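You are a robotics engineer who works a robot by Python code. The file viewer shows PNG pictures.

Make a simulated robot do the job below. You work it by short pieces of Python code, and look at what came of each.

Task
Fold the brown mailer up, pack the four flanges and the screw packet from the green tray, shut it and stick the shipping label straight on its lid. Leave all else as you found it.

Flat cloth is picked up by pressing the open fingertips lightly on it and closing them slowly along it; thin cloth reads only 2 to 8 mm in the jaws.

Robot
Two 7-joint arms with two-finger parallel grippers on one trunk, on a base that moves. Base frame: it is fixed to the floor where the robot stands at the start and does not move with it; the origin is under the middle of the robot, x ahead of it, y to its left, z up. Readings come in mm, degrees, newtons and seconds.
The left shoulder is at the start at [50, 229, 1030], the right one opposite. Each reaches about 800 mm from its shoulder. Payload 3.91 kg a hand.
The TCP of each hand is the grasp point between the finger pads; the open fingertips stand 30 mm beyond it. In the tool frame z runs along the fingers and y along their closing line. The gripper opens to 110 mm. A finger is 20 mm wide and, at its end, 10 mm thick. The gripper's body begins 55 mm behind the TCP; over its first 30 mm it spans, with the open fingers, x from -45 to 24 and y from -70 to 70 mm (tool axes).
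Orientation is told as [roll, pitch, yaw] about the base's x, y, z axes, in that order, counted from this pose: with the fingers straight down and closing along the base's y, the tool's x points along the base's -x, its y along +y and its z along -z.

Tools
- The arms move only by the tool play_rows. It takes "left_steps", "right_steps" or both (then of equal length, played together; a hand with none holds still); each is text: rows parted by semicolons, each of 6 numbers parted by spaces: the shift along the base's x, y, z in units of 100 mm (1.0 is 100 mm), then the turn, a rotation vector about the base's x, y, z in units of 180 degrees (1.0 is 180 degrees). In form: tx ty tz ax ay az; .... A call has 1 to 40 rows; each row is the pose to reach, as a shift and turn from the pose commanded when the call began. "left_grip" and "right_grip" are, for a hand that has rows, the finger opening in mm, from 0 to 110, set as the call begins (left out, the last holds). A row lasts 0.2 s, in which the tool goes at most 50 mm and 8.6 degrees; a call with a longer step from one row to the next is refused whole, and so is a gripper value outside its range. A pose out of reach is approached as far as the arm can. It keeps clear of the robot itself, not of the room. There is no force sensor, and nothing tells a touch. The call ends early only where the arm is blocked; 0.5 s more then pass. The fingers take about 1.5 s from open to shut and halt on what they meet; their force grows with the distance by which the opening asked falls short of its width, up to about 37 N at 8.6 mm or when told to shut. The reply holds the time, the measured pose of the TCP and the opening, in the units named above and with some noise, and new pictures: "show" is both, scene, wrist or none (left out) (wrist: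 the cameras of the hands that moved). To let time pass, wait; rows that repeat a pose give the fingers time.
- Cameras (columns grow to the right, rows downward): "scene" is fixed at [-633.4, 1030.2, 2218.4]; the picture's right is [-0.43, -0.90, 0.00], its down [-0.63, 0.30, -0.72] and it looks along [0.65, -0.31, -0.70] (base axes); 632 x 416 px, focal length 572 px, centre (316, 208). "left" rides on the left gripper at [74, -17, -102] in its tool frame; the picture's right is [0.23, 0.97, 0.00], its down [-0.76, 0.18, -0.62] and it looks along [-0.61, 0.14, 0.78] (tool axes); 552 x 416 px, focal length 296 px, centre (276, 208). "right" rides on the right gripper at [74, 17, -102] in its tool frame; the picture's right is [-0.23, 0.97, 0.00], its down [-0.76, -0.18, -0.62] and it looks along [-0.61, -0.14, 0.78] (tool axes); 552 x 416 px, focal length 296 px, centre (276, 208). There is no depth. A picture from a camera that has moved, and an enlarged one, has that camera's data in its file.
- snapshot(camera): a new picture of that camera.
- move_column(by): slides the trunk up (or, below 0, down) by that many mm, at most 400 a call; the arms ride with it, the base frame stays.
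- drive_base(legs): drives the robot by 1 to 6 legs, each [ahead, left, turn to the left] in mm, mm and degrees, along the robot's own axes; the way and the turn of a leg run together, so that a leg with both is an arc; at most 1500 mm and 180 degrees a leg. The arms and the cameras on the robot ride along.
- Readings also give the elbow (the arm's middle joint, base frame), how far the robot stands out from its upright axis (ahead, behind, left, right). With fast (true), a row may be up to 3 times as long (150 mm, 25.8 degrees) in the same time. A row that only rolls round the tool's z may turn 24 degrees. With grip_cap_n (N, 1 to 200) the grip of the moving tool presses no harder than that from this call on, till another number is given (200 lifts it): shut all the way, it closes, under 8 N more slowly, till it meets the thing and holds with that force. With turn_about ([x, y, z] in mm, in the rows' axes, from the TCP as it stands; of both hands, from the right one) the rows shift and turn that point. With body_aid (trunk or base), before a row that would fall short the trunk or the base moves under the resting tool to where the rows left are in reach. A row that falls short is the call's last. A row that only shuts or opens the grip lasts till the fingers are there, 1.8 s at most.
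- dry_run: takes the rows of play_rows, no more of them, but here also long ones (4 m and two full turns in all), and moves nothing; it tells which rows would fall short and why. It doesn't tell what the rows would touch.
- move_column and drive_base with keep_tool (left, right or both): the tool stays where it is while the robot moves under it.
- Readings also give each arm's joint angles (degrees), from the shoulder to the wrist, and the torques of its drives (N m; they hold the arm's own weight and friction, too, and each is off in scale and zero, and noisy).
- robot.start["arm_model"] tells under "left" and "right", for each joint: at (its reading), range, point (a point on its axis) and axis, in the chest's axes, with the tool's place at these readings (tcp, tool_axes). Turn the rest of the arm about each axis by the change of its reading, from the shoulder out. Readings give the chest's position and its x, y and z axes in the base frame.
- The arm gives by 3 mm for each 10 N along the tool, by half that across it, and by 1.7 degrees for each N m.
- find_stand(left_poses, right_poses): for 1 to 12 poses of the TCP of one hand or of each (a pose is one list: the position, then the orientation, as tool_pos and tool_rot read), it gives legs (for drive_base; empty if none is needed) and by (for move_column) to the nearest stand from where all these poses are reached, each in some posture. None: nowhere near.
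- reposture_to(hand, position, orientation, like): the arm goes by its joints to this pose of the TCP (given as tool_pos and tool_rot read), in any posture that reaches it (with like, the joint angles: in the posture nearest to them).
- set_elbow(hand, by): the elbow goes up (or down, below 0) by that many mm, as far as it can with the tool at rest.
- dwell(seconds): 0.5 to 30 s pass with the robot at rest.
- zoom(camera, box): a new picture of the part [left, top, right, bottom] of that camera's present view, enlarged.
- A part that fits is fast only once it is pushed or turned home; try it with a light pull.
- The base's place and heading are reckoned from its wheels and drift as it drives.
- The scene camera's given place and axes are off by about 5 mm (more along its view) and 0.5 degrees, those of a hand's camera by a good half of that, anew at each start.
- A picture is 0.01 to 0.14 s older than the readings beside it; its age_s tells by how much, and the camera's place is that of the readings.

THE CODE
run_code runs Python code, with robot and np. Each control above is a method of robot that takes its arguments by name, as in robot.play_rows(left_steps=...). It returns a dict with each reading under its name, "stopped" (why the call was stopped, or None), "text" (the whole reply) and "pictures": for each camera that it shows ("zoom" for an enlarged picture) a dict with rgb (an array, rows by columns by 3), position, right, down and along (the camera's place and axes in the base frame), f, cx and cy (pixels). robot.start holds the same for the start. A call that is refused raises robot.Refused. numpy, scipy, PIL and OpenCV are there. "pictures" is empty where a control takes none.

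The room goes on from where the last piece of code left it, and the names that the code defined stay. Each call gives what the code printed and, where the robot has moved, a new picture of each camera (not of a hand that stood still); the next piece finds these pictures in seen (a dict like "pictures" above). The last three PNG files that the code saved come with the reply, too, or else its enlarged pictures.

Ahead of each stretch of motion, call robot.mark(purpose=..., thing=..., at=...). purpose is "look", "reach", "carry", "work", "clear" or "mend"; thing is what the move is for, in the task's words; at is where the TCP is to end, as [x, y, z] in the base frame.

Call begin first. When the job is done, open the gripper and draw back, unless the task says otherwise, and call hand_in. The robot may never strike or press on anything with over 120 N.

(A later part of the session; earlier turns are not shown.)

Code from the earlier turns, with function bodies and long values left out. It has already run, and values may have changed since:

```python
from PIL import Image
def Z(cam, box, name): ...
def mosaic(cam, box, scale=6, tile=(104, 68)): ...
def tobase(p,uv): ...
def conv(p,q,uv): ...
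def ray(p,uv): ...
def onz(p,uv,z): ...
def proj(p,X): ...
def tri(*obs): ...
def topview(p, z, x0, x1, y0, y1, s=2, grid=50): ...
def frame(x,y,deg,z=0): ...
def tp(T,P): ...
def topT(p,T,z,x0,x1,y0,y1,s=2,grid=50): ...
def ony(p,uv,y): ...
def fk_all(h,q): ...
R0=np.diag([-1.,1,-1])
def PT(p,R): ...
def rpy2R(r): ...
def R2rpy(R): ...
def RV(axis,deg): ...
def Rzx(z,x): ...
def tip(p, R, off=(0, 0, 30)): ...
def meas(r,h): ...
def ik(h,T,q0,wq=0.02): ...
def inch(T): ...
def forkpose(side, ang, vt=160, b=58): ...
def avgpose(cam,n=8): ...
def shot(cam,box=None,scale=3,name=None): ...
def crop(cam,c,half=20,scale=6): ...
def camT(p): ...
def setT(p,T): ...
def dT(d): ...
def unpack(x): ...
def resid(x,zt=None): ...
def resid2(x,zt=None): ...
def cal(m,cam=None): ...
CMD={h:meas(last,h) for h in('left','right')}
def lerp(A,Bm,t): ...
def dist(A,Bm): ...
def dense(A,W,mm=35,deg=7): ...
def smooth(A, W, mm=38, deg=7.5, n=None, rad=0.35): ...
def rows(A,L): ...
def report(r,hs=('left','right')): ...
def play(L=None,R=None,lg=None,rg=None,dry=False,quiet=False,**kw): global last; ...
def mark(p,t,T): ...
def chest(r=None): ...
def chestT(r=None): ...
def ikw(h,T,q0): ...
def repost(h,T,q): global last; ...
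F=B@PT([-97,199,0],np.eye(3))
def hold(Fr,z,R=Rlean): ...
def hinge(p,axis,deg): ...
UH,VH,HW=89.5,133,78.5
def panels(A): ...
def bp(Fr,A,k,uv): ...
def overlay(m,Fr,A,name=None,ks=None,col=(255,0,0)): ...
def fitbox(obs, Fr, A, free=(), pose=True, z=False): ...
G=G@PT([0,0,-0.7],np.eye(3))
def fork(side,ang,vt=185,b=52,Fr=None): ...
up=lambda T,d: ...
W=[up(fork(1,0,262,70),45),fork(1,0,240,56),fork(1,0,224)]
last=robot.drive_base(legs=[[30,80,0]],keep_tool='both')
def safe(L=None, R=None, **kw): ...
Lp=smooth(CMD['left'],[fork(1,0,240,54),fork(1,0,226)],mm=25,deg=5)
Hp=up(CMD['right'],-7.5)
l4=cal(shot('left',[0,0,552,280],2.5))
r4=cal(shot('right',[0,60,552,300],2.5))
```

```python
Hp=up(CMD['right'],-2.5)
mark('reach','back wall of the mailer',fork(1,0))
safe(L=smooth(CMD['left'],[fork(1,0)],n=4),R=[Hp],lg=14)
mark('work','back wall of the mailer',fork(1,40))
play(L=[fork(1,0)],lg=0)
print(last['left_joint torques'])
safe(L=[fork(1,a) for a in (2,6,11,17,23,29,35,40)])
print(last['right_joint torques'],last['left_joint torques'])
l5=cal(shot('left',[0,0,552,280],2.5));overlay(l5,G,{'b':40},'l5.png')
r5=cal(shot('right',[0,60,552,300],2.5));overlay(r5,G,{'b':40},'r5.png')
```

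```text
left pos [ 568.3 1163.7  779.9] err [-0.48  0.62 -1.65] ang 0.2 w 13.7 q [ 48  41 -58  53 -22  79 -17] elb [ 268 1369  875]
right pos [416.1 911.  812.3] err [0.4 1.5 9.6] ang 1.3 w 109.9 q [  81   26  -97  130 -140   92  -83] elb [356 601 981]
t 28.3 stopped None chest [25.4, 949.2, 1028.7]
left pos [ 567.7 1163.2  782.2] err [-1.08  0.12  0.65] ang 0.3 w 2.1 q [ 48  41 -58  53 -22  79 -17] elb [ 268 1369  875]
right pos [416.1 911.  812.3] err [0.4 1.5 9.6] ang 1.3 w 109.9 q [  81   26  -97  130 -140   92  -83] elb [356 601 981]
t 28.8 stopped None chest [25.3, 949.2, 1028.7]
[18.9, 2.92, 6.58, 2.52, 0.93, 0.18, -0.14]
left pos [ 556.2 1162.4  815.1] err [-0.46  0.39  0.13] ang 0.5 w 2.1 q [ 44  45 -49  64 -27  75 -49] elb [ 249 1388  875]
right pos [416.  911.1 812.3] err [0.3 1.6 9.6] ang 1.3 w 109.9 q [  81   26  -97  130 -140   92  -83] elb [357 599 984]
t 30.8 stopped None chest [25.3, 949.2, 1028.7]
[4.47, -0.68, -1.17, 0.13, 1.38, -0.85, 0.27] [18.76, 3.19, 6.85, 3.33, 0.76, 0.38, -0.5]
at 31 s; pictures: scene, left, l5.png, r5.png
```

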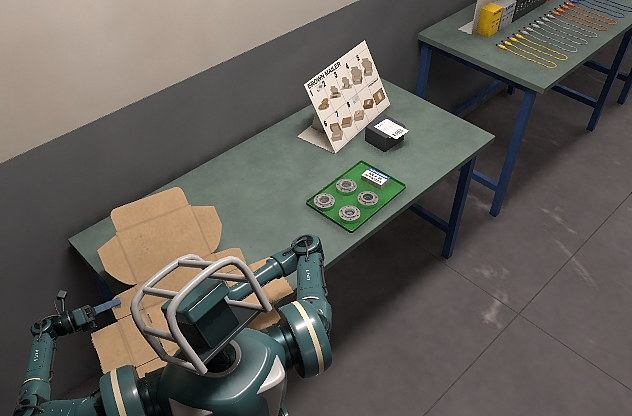

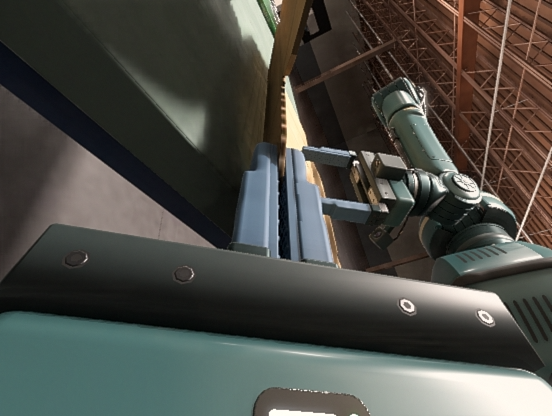

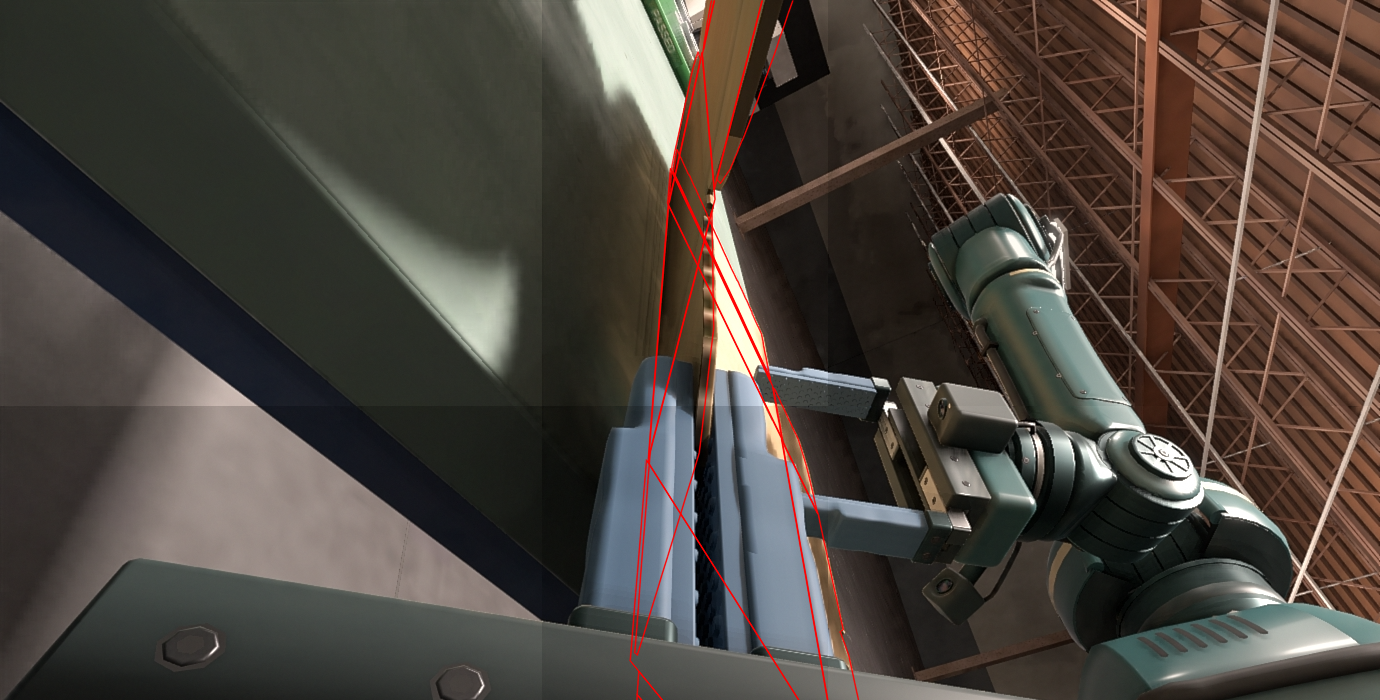

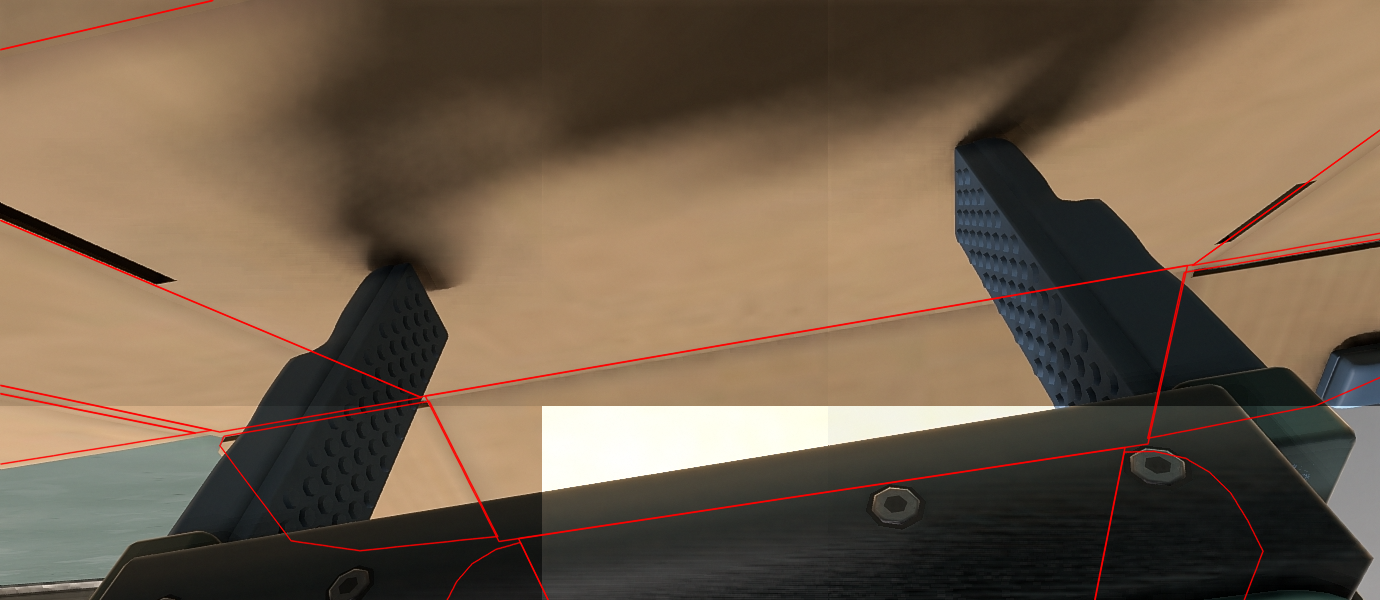

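```python
mark('work','back wall of the mailer',fork(1,105))
safe(L=[fork(1,a) for a in (44,51,58,65,72,79,86,93,99,103,105)])
print(last['left_joint torques'])
sA=cal(shot('scene',[60,150,260,330],4))
play(L=[fork(1,105)],lg=60)
sB=cal(shot('scene',[60,150,260,330],4))
Image.fromarray(np.hstack([overlay(sA,G,{'b':105},ks=['lid','tuck','dL','dR']),overlay(sB,G,{'b':90},ks=['lid','tuck','dL','dR'])])).save('s.png')
l6=cal(shot('left',[0,0,552,280],2.5));overlay(l6,G,{'b':90},'l6.png')
```

```text
left pos [ 502.  1158.2  833.5] err [-1.57  0.85  1.73] ang 0.4 w 2.1 q [  29   50  -33   83  -34   70 -107] elb [ 193 1409  858]
right pos [416.  911.1 812.3] err [0.3 1.6 9.6] ang 1.4 w 109.9 q [  81   26  -97  130 -140   92  -83] elb [357 599 984]
t 33.2 stopped None chest [24.7, 950.1, 1030.7]
[12.02, 4.74, 6.2, 1.72, -0.13, -0.36, -0.48]
left pos [ 503.5 1159.6  832.6] err [-0.07  2.25  0.83] ang 0.4 w 59.8 q [  29   50  -33   83  -34   70 -107] elb [ 195 1407  857]
right pos [416.  911.1 812.3] err [0.3 1.6 9.6] ang 1.3 w 109.9 q [  81   26  -97  130 -140   92  -83] elb [357 599 984]
t 34.4 stopped None chest [26.6, 951.0, 1029.6]
at 34 s; pictures: scene, left, s.png, l6.png
```

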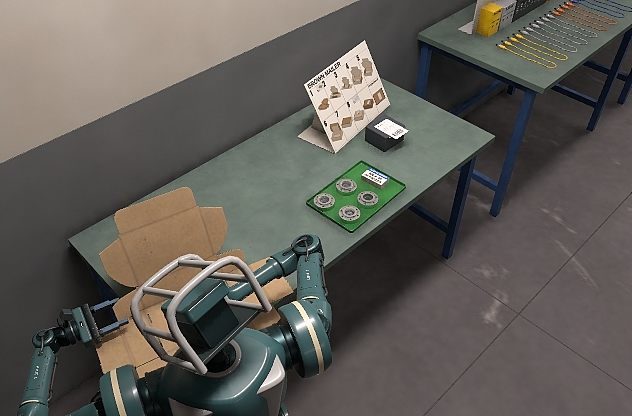

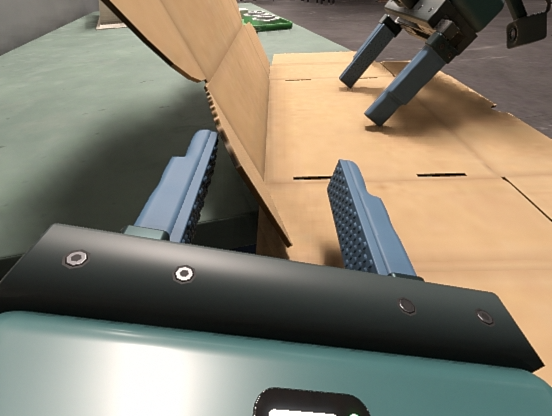

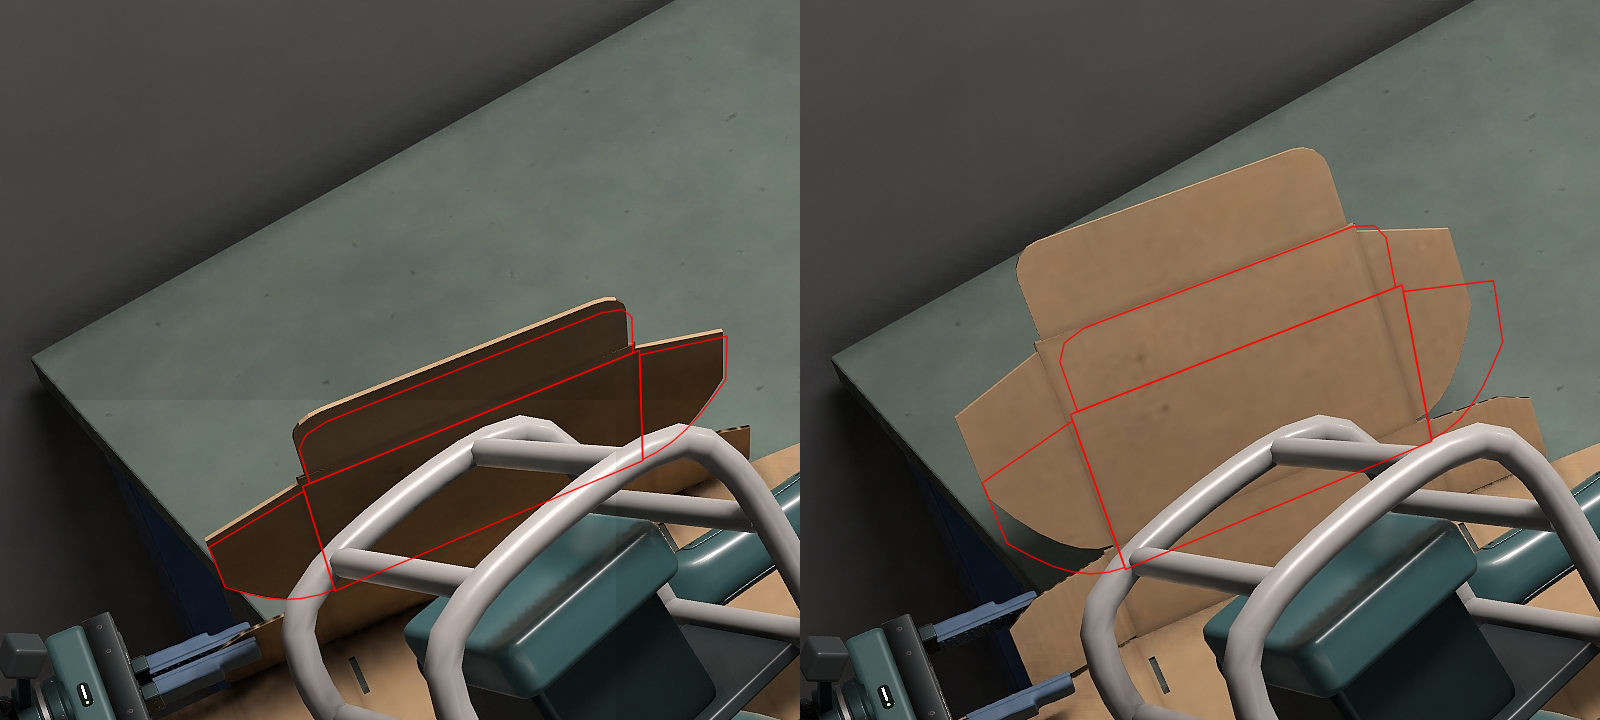

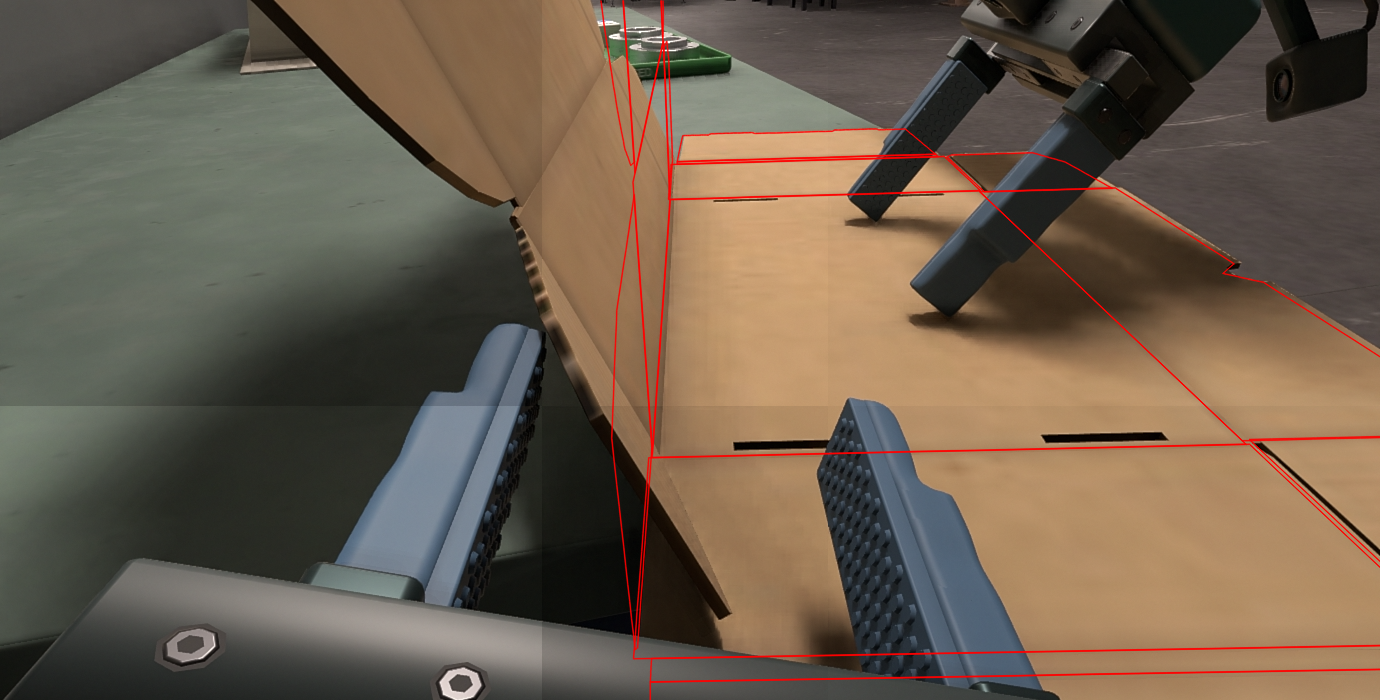

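```python
ob=[(l6,'b',(168,131),(513,208)),(l6,'ebL',(96,215),(724,615)),(l6,'ebL',(149.5,215),(594,415)),(l6,'base',(-90.8,131),(1256,443)),(l6,'base',(-29,126.7),(1043,438)),(l6,'base',(-65.3,126.7),(1166,436)),(l6,'base',(65.3,126.7),(735,446)),(l6,'base',(65.3,-126.7),(714,200)),(l6,'iR',(83.4,-294.6),(683,136))]
G2,A2=fitbox(ob,G,{'b':68},('b','ebL'))
ob=[(sB,'dL',(311.1,191.4),(155,417)),(sB,'dR',(311.1,-191.4),(649,229)),(sB,'lid',(342.3,122.5),(234,343)),(sB,'lid',(342.3,-122.5),(555,224))]
fitbox(ob,G2,{'b':68},('b',),pose=False)
ob=[(sA,'dL',(311.1,191.4),(207,541)),(sA,'dR',(311.1,-191.4),(723,331)),(sA,'lid',(342.3,122.5),(297,480)),(sA,'lid',(342.3,-122.5),(633,344))]
fitbox(ob,G2,{'b':105},('b',),pose=False);
```

```text
shift [-1.86  0.89 -0.02  0.  ] {'b': 66.5, 'ebL': 14.6} res [ 2.  7. -1.  1.  1. -0. -2. -1. -0.  1. -4.  0.  2. -0.  1.  2.  2. -0.]
shift [ 0. -0. -0.  0.] {'b': 66.3} res [-1.  1. -0. -0.  1.  1. -1. -0.]
shift [ 0.  0.  0. -0.] {'b': 103.2} res [-2.  0.  0. -0.  1. -1.  2. -0.]
at 34 s; pictures: none, as the robot has not moved
```

```python
G=G@frame(-1,0.5,0)
def fork2(side,ang,pitch=30,vt=175,b=42,Fr=None):
    a=np.radians(ang);d=np.array([side*np.cos(a),0,np.sin(a)]);p=np.radians(pitch)
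    return (G if Fr is None else Fr)@tip(np.array([side*UH,vt,-1.0])+b*d,Rzx(np.array([0,-1,0])*np.cos(p)-d*np.sin(p),d))
L1=[fork2(1,105-39*t,30*t,185-10*t,52-10*t) for t in np.linspace(0,1,8)[1:]]
L2=[fork2(1,a) for a in (69,76,83,90,97,104,111,118,124,129,132,132,132)]
Hc=tp(CMD['right'],[10,0,30])
def holdl(lean): return tip(Hc,G[:3,:3]@RV([0,0,1],2.66)@RV([0,1,0],-lean)@R0,(10,0,30))
print(dist(holdl(35),CMD['right']))
R2=[holdl(a) for a in np.r_[np.linspace(35,44,8)[1:]]]
play(L=L1+L2,R=[CMD['right']]*7+R2,dry=True)
mark('work','back wall of the mailer',L2[-1])
safe(L=L1,lg=12)
play(L=[L1[-1]],lg=0)
safe(L=L2,R=R2)
print(last['left_joint torques'])
sA=cal(shot('scene',[60,150,260,330],4))
l6=cal(shot('left',[0,0,552,280],2.5));overlay(l6,G,{'b':131},'l6.png')
overlay(sA,G,{'b':131},'s.png',ks=['lid','tuck','dL','dR']);
```

```text
(np.float64(0.4968762260360558), np.float64(0.9032115260717118))
every row is in reach
left pos [ 540.5 1147.7  834.6] err [0.24 0.7  1.08] ang 0.4 w 12.5 q [ 58  47 -56  72 -51  81 -56] elb [ 272 1394  920]
right pos [416.  911.1 812.3] err [0.3 1.6 9.6] ang 1.3 w 109.9 q [  81   26  -97  130 -140   92  -83] elb [360 601 987]
t 36.2 stopped None chest [25.7, 949.5, 1030.2]
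left pos [ 539.3 1148.3  832.7] err [-0.96  1.3  -0.82] ang 0.5 w 2.3 q [ 58  47 -56  72 -51  81 -56] elb [ 273 1396  918]
right pos [416.  911.2 812.3] err [0.3 1.7 9.6] ang 1.3 w 109.9 q [  81   26  -97  130 -140   92  -83] elb [360 601 987]
t 37.0 stopped None chest [25.7, 949.6, 1030.2]
left pos [ 479.6 1141.4  824.3] err [ 0.43 -0.24  0.49] ang 0.2 w 2.3 q [  27   69  -42  113  -58   32 -107] elb [ 150 1466  922]
right pos [412.8 909.5 811. ] err [1.22 0.57 9.94] ang 1.4 w 109.9 q [  80   25 -101  133 -152   95  -78] elb [356 602 976]
t 39.7 stopped None chest [25.9, 949.7, 1029.7]
[12.74, 4.38, 7.89, 3.82, 0.61, 0.04, -0.32]
at 40 s; pictures: scene, right, left, l6.png, s.png
```

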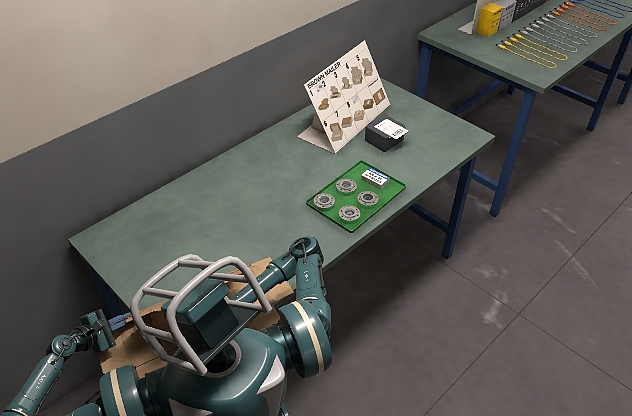

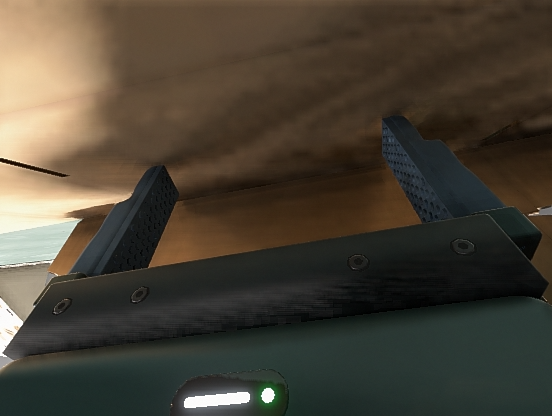

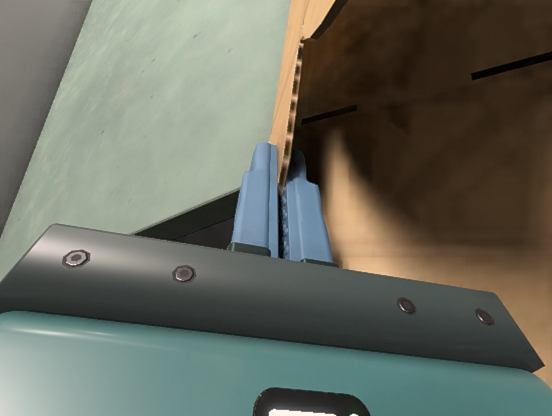

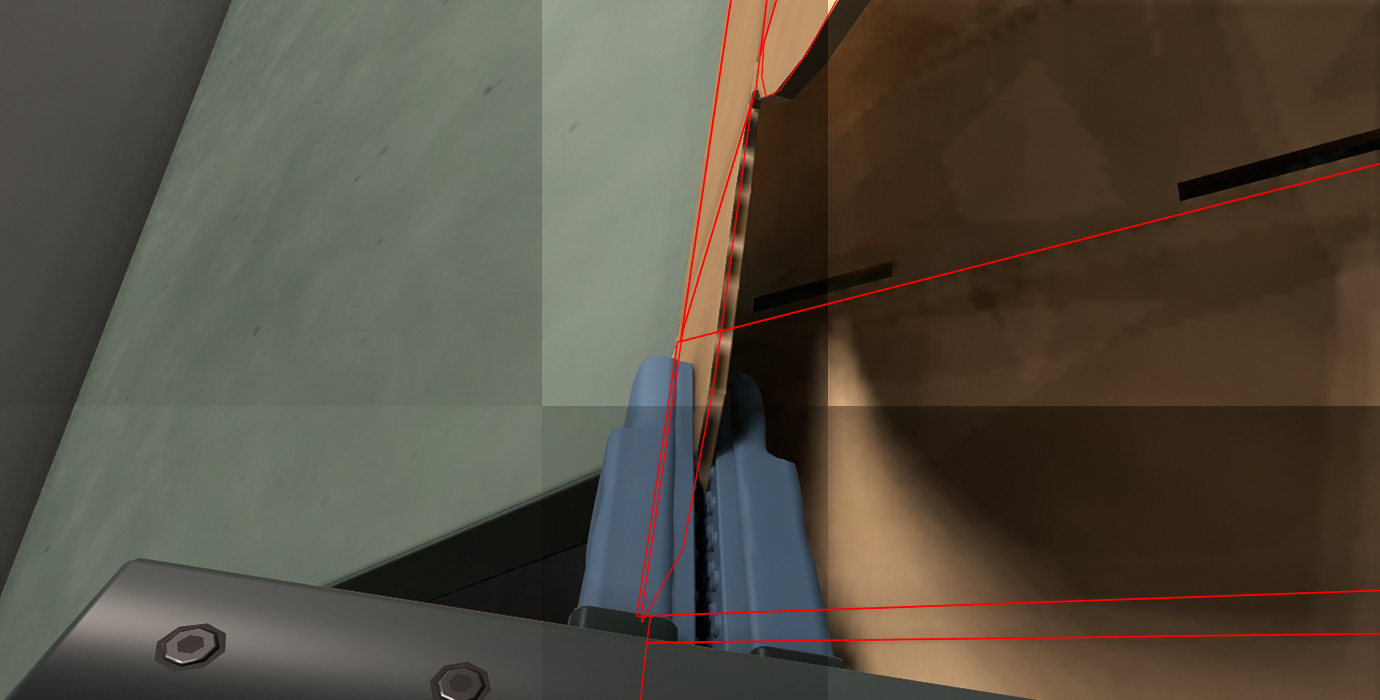

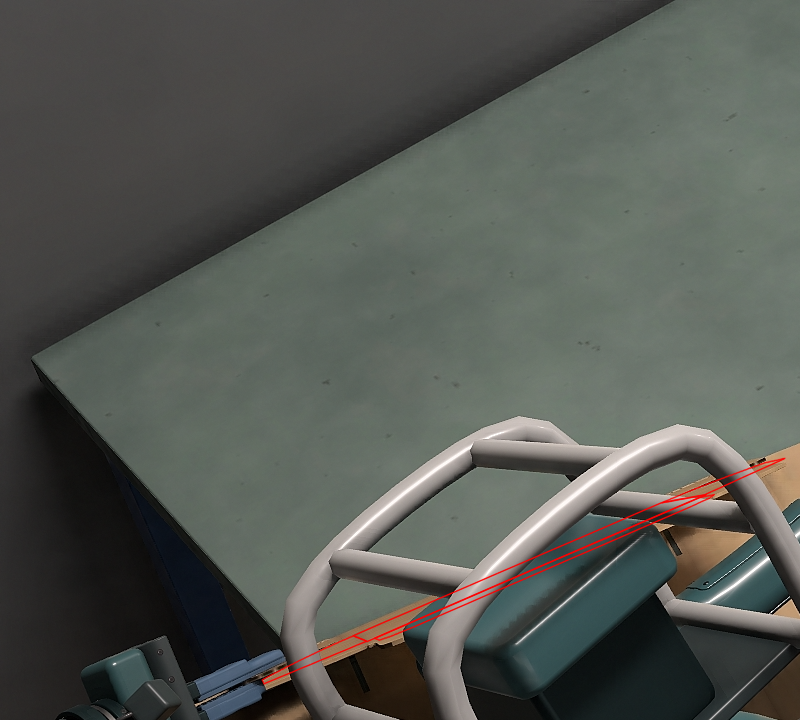

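```python
mark('work','back wall of the mailer',fork2(1,88))
safe(L=[fork2(1,a) for a in (128,121,113,105,97,91,88)])
play(L=[fork2(1,88)],lg=40)
sB=cal(shot('scene',[60,150,260,330],4))
l6=cal(shot('left',[0,0,552,280],2.5));overlay(l6,G,{'b':88},'l6.png')
overlay(sB,G,{'b':88},'s.png',ks=['lid','tuck','dL','dR']);
```

```text
left pos [ 519.3 1146.1  838.2] err [ 0.16  0.95 -0.21] ang 0.3 w 2.3 q [ 51  56 -52  90 -56  66 -68] elb [ 230 1430  921]
right pos [412.7 909.5 811. ] err [1.12 0.57 9.94] ang 1.4 w 109.9 q [  80   25 -101  133 -152   95  -78] elb [356 602 976]
t 41.6 stopped None chest [25.2, 950.9, 1029.3]
left pos [ 518.8 1145.2  839.6] err [-0.34  0.05  1.19] ang 0.4 w 40.5 q [ 51  56 -52  90 -56  66 -68] elb [ 230 1430  921]
right pos [412.7 909.6 811. ] err [1.12 0.67 9.94] ang 1.4 w 109.9 q [  80   25 -101  133 -152   95  -78] elb [356 602 976]
t 42.3 stopped None chest [25.1, 950.7, 1029.4]
at 42 s; pictures: scene, left, l6.png, s.png
```

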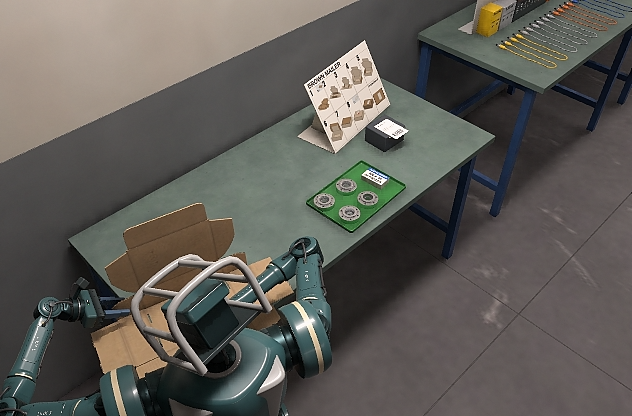

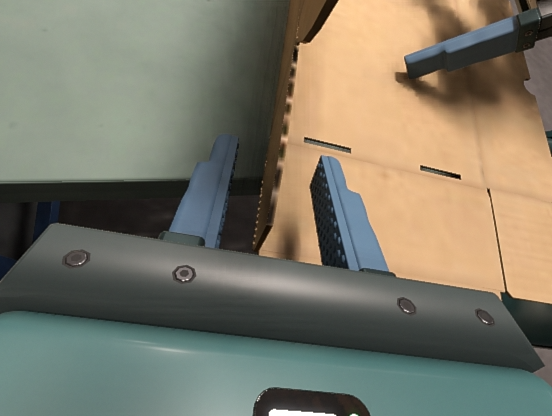

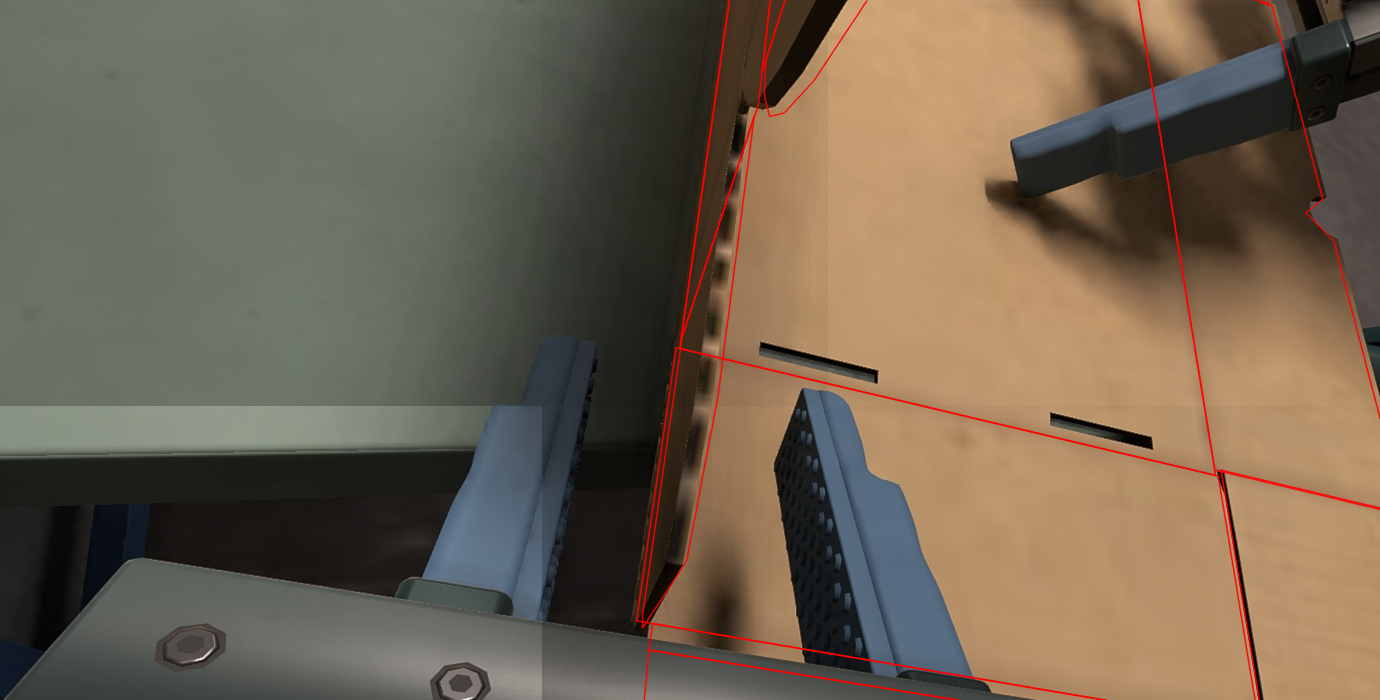

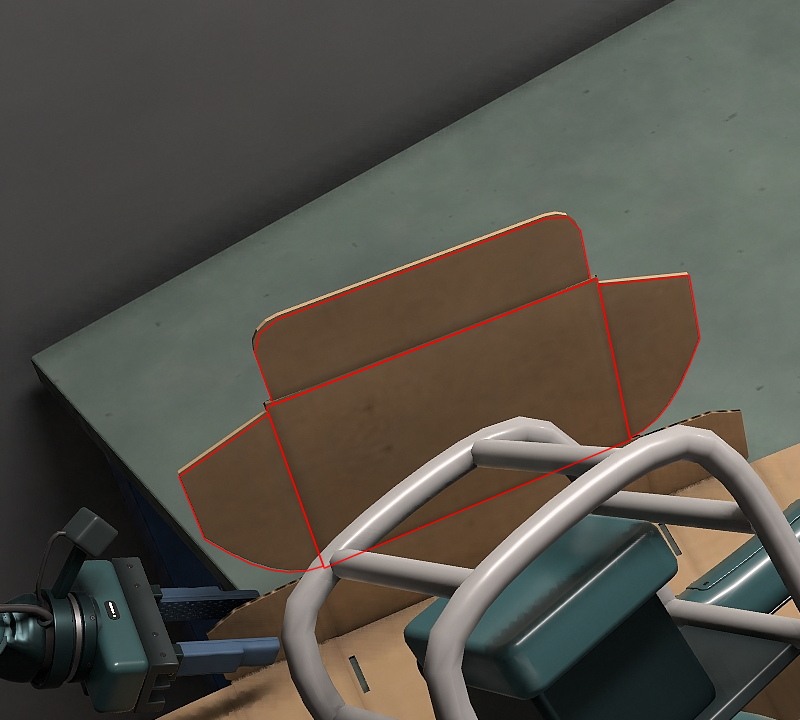

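```python
def lp(pos,rho,pitch=30,Fr=None):
    a=np.radians(rho);d=np.array([np.cos(a),0,np.sin(a)]);p=np.radians(pitch)
    return (G if Fr is None else Fr)@tip(pos,Rzx(np.array([0,-1,0])*np.cos(p)-d*np.sin(p),d))
def back(T,d): return T@PT([0,0,-d],np.eye(3))
W=[back(fork2(1,88),58),lp([20,235,85],115),lp([-130,235,65],160),lp([-166,232,12],180),back(fork2(-1,0),58)]
Lp=smooth(CMD['left'],W,mm=36)
def holdu(z,u=0,v=-55,Fr=None): return (G if Fr is None else Fr)@tip([u,v,z],R0)
W=[up(CMD['right'],22),holdu(14)]
Rp=smooth(CMD['right'],W,n=len(Lp)-4)+[holdu(5),holdu(-2),holdu(-7),holdu(-9)]
print(len(Lp),max(dist(a,b)[1] for a,b in zip([CMD['right']]+Rp,Rp)))
play(L=Lp+[fork2(-1,a) for a in(0,45,90,132)],R=Rp,dry=True)
mark('reach','front wall of the mailer',Lp[-1])
safe(L=Lp,R=Rp,lg=26)
l7=cal(shot('left',[0,0,552,280],2.5));overlay(l7,G,{'b':88},'l7.png')
r7=cal(shot('right',[0,0,552,280],2.5));overlay(r7,G,{'b':88},'r7.png');
```

```text
15 4.658082212960627
left hand would fall short: row 15, 16, 17 (row 15: the arm would meet the robot's body; short by 15.0 mm and 2.0 degrees; another posture of the arm reaches the last pose; with body_aid the robot looks for a place from which the rows are in reach)
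Traceback (most recent call last):
  File "code30", line 14, in <module>
    safe(L=Lp,R=Rp,lg=26)
    ~~~~^^^^^^^^^^^^^^^^^
  File "code23", line 13, in safe
    if 'every row is in reach' not in t: raise RuntimeError(t)
                                         ^^^^^^^^^^^^^^^^^^^^^
RuntimeError: left hand would fall short: row 15 (row 15: the arm would meet the robot's body; short by 15.0 mm and 2.0 degrees; another posture of the arm reaches the last pose; with body_aid the robot looks for a place from which the rows are in reach)
at 42 s; pictures: scene
```

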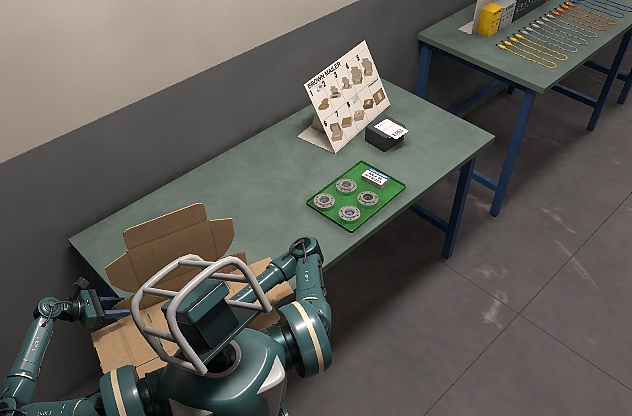

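```python
for pit,b,bk in ((22,47,52),(15,52,50),(8,56,48)):
    f2=lambda a:fork2(-1,a,pit,178,b)
    W=[back(fork2(1,88),58),lp([20,235,85],115,pit),lp([-130,235,65],160,pit),up(back(f2(0),bk+4),12),back(f2(0),bk)]
    Lp=smooth(CMD['left'],W,mm=36)
    print(pit);play(L=Lp+[f2(a) for a in(0,20,45,90,132)],R=Rp,dry=True)
```

```text
22
left hand would fall short: row 16 (row 16: the arm would meet the robot's body; short by 25.0 mm and 0.0 degrees; another posture of the arm reaches the last pose; with body_aid the robot looks for a place from which the rows are in reach)
15
every row is in reach
8
every row is in reach
at 42 s; pictures: scene
```

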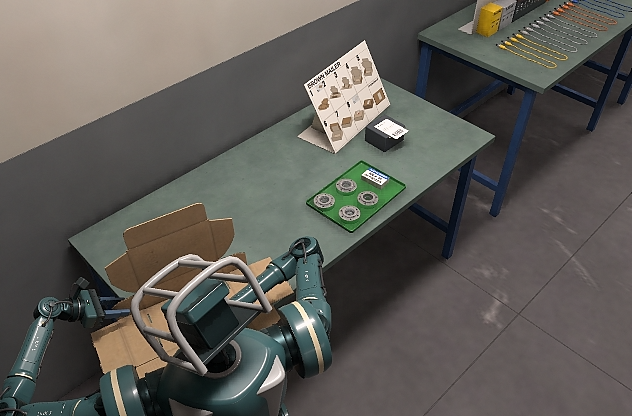

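```python
pit,b,bk=14,52,50
f2=lambda a:fork2(-1,a,pit,178,b)
W=[back(fork2(1,88),58),lp([20,235,85],115,pit),lp([-130,235,65],160,pit),up(back(f2(0),bk+4),12),back(f2(0),bk)]
Lp=smooth(CMD['left'],W,mm=36)
mark('reach','front wall of the mailer',Lp[-1])
safe(L=Lp,R=Rp,lg=26)
l7=cal(shot('left',[0,0,552,280],2.5));overlay(l7,G,{'b':88},'l7.png')
r7=cal(shot('right',[0,0,552,280],2.5));overlay(r7,G,{'b':88},'r7.png');
```

```text
left pos [ 262.6 1180.1  780.7] err [-0.39  2.58 -0.75] ang 0.4 w 26.3 q [ -32    7   35  122  -67   95 -173] elb [ -68 1225  762]
right pos [450.6 882.9 811.5] err [0.21 0.75 8.05] ang 0.4 w 109.8 q [  82   27  -86  103  -97   92 -109] elb [358 597 994]
t 46.9 stopped None chest [25.6, 950.7, 1030.6]
at 47 s; pictures: scene, right, left, l7.png, r7.png
```

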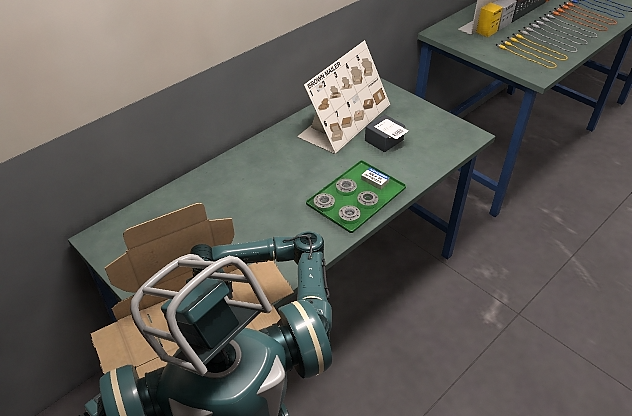

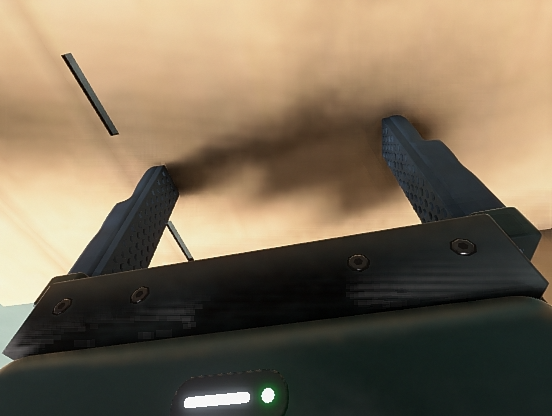

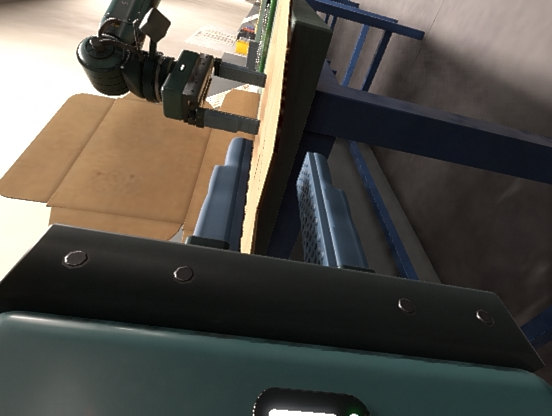

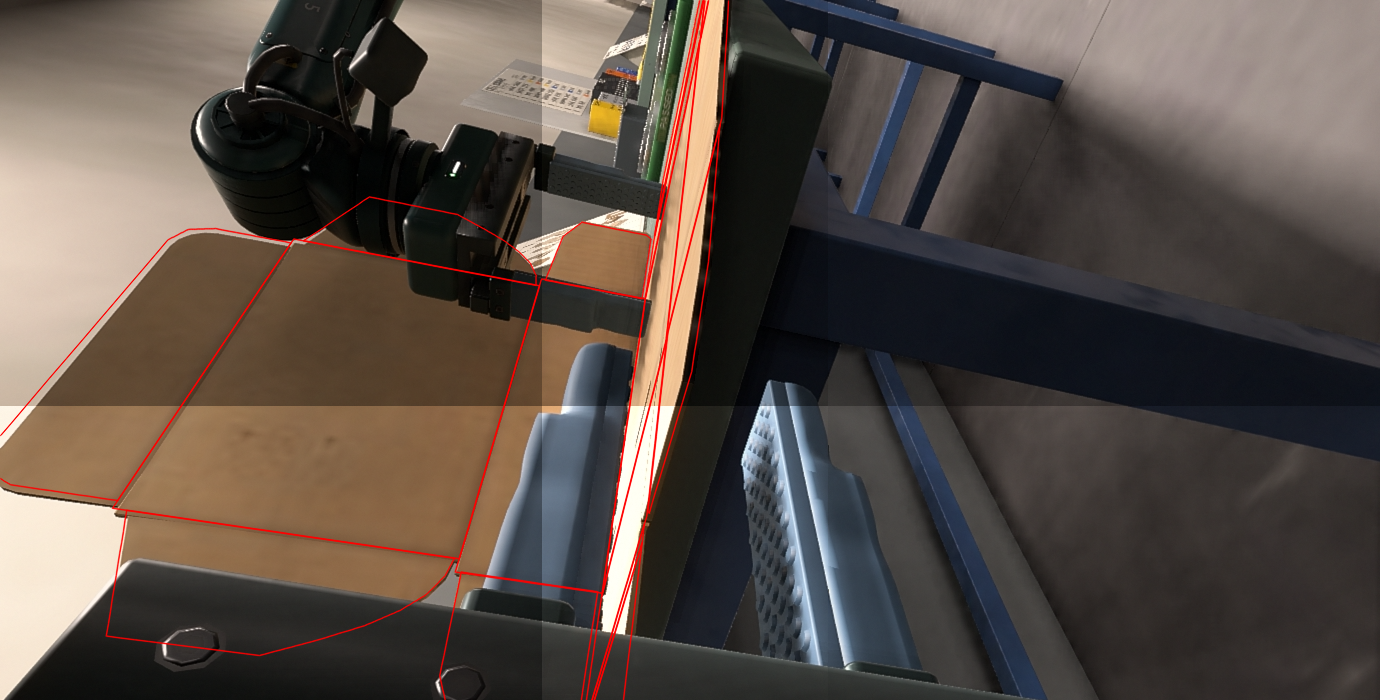

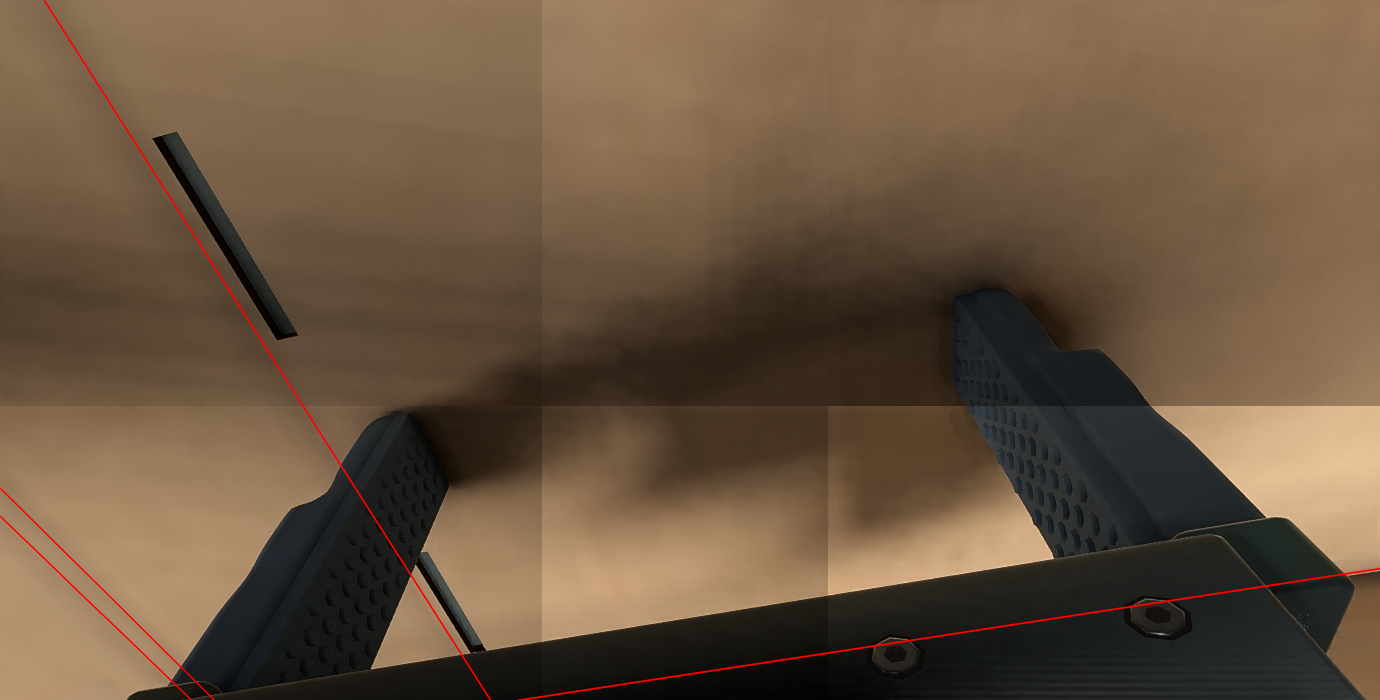

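```python
Li=smooth(CMD['left'],[f2(0)],n=4)
La=[f2(a) for a in (2,7,14,21.5,29,36.5,44,51.5,59,66.5,74,81.5,89,96.5,104,111,118,124,129,131.5,131.5,131.5,128,121,113,105,97,91,88)]
play(L=Li+La,dry=True)
mark('reach','front wall of the mailer',f2(0))
safe(L=Li,lg=12)
mark('work','front wall of the mailer',La[-1])
play(L=[f2(0)],lg=0)
safe(L=La)
play(L=[f2(88)],lg=30)
l7=cal(shot('left',[0,0,552,280],2.5));overlay(l7,G,{'b':88,'f':88},'l7.png')
r7=cal(shot('right',[0,0,552,280],2.5));overlay(r7,G,{'b':88,'f':88},'r7.png');
```

```text
every row is in reach
left pos [ 279.6 1133.1  781.2] err [ 0.32  2.85 -0.25] ang 0.4 w 12.4 q [ -30    3   27  126  -74   90 -172] elb [ -63 1207  756]
right pos [450.6 882.9 811.5] err [0.21 0.75 8.05] ang 0.4 w 109.8 q [  82   27  -86  103  -97   92 -109] elb [358 597 994]
t 48.1 stopped None chest [25.7, 950.7, 1030.6]
left pos [ 279.6 1131.3  782.2] err [0.32 1.05 0.75] ang 0.3 w 2.2 q [ -30    3   27  126  -74   90 -171] elb [ -63 1206  755]
right pos [450.6 882.9 811.5] err [0.21 0.75 8.05] ang 0.3 w 109.9 q [  82   27  -86  103  -97   92 -109] elb [358 597 994]
t 48.6 stopped None chest [25.7, 950.7, 1030.5]
left pos [ 336.6 1137.1  841.1] err [0.35 1.85 0.43] ang 0.5 w 2.1 q [-12  31  16 126 -71  84 -63] elb [  43 1346  771]
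right pos [451.  883.1 811.5] err [0.61 0.95 8.05] ang 0.4 w 109.9 q [  82   27  -86  103  -97   92 -109] elb [358 597 994]
t 54.9 stopped None chest [25.6, 950.8, 1030.3]
left pos [ 337.4 1135.7  840.5] err [ 1.15  0.45 -0.17] ang 0.4 w 30.3 q [-12  31  16 126 -71  84 -63] elb [  42 1345  770]
right pos [451.  883.1 811.5] err [0.61 0.95 8.05] ang 0.4 w 109.9 q [  82   27  -86  103  -97   92 -109] elb [358 597 994]
t 55.6 stopped None chest [25.8, 950.7, 1030.3]
at 56 s; pictures: scene, left, l7.png, r7.png
```

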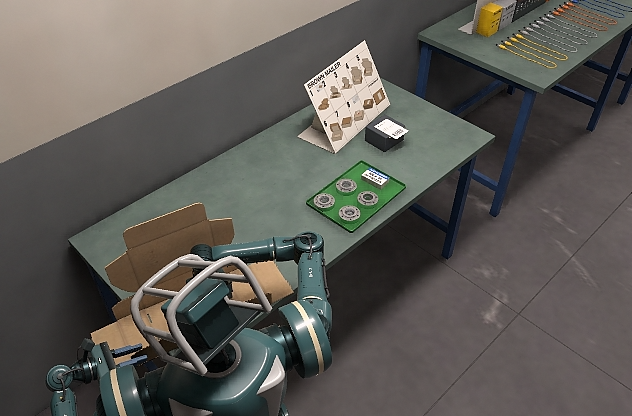

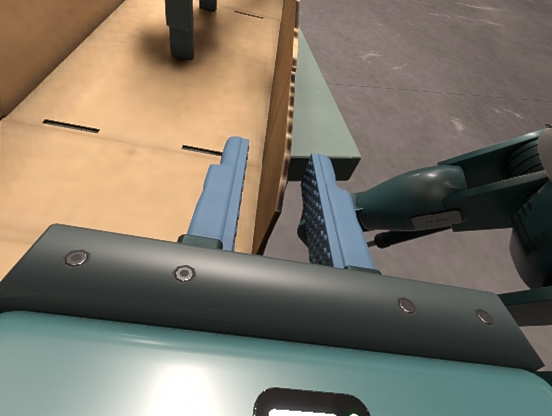

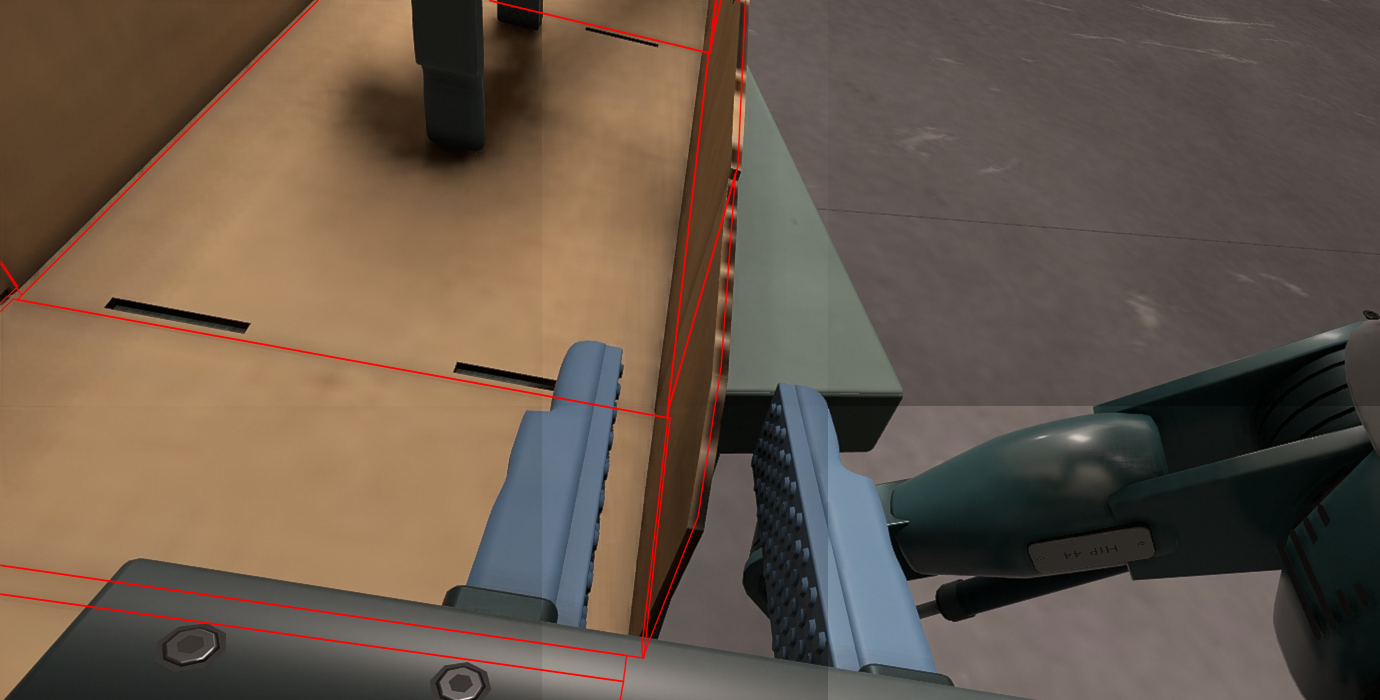

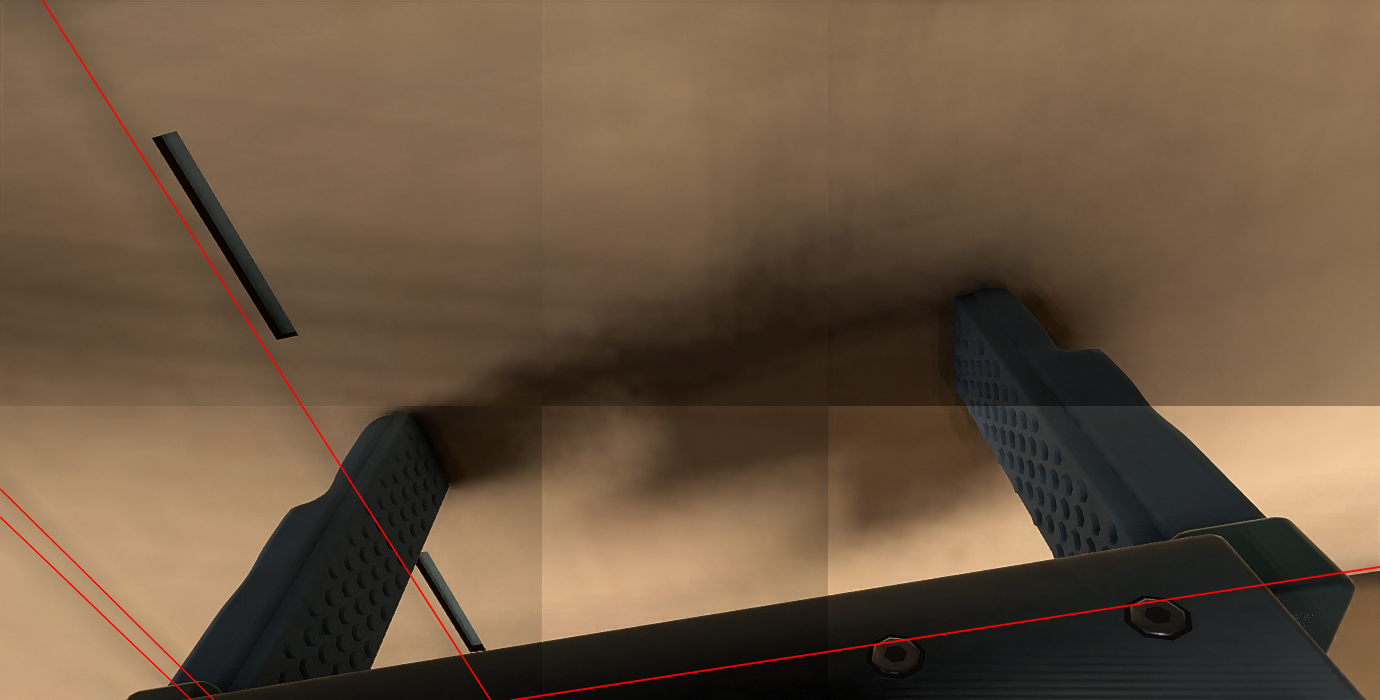

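```python
def earpush(s,beta,side=1,r=62,z=30,pitch=30,gap=0,Fr=None):
    b=np.radians(beta);p=np.radians(pitch)
    e=np.array([-s*np.sin(b),np.cos(b)]);n=np.array([s*np.cos(b),np.sin(b)])
    c=np.array([s*(UH+z*0.035),130.5])+r*e+(1+gap)*n+np.array([s*10*np.clip(np.cos(b)*3,-1,1),0])
    R=Rzx([0,-side*np.cos(p),-np.sin(p)],[0,0,1])
    return (G if Fr is None else Fr)@tip([c[0],side*c[1],z],R,(10,0,30))
def sh(T,d,Fr=None): 
    return PT(T[:3,3]+(G if Fr is None else Fr)[:3,:3]@np.array(d,float),T[:3,:3])
L0=smooth(CMD['left'],[back(f2(88),52)],n=3)
S=earpush(-1,0,gap=7)
L1=smooth(L0[-1],[sh(S,[-2,34,8]),S],mm=25,deg=6)
L2=[earpush(-1,a) for a in (3,14,28,42,56,70,84,98,111,122,129,132,132)]
L3=[earpush(-1,a) for a in (124,108,92)]+[sh(earpush(-1,88),[10,25,5]),sh(earpush(-1,88),[35,55,12])]
play(L=L0+L1+L2+L3,dry=True)
mark('reach','front left ear of the mailer',S)
safe(L=L0,quiet=True)
safe(L=L1,lg=0,quiet=True)
mark('work','front left ear of the mailer',L2[-1])
safe(L=L2+L3)
AN={'b':88,'f':88,'efL':88}
l8=cal(shot('left',[0,0,552,280],2.5));overlay(l8,G,AN,'l8.png');
```

```text
every row is in reach
left pos [ 430.2 1157.2  833.2] err [-1.48  0.99  2.41] ang 0.5 w 0.0 q [ 12  40   0 110 -80  88 -57] elb [ 150 1376  799]
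right pos [451.  883.1 811.5] err [0.61 0.95 8.05] ang 0.5 w 109.9 q [  82   27  -86  103  -97   92 -109] elb [358 597 994]
t 62.2 stopped None chest [25.9, 950.8, 1030.1]
at 62 s; pictures: scene, left, l8.png
```

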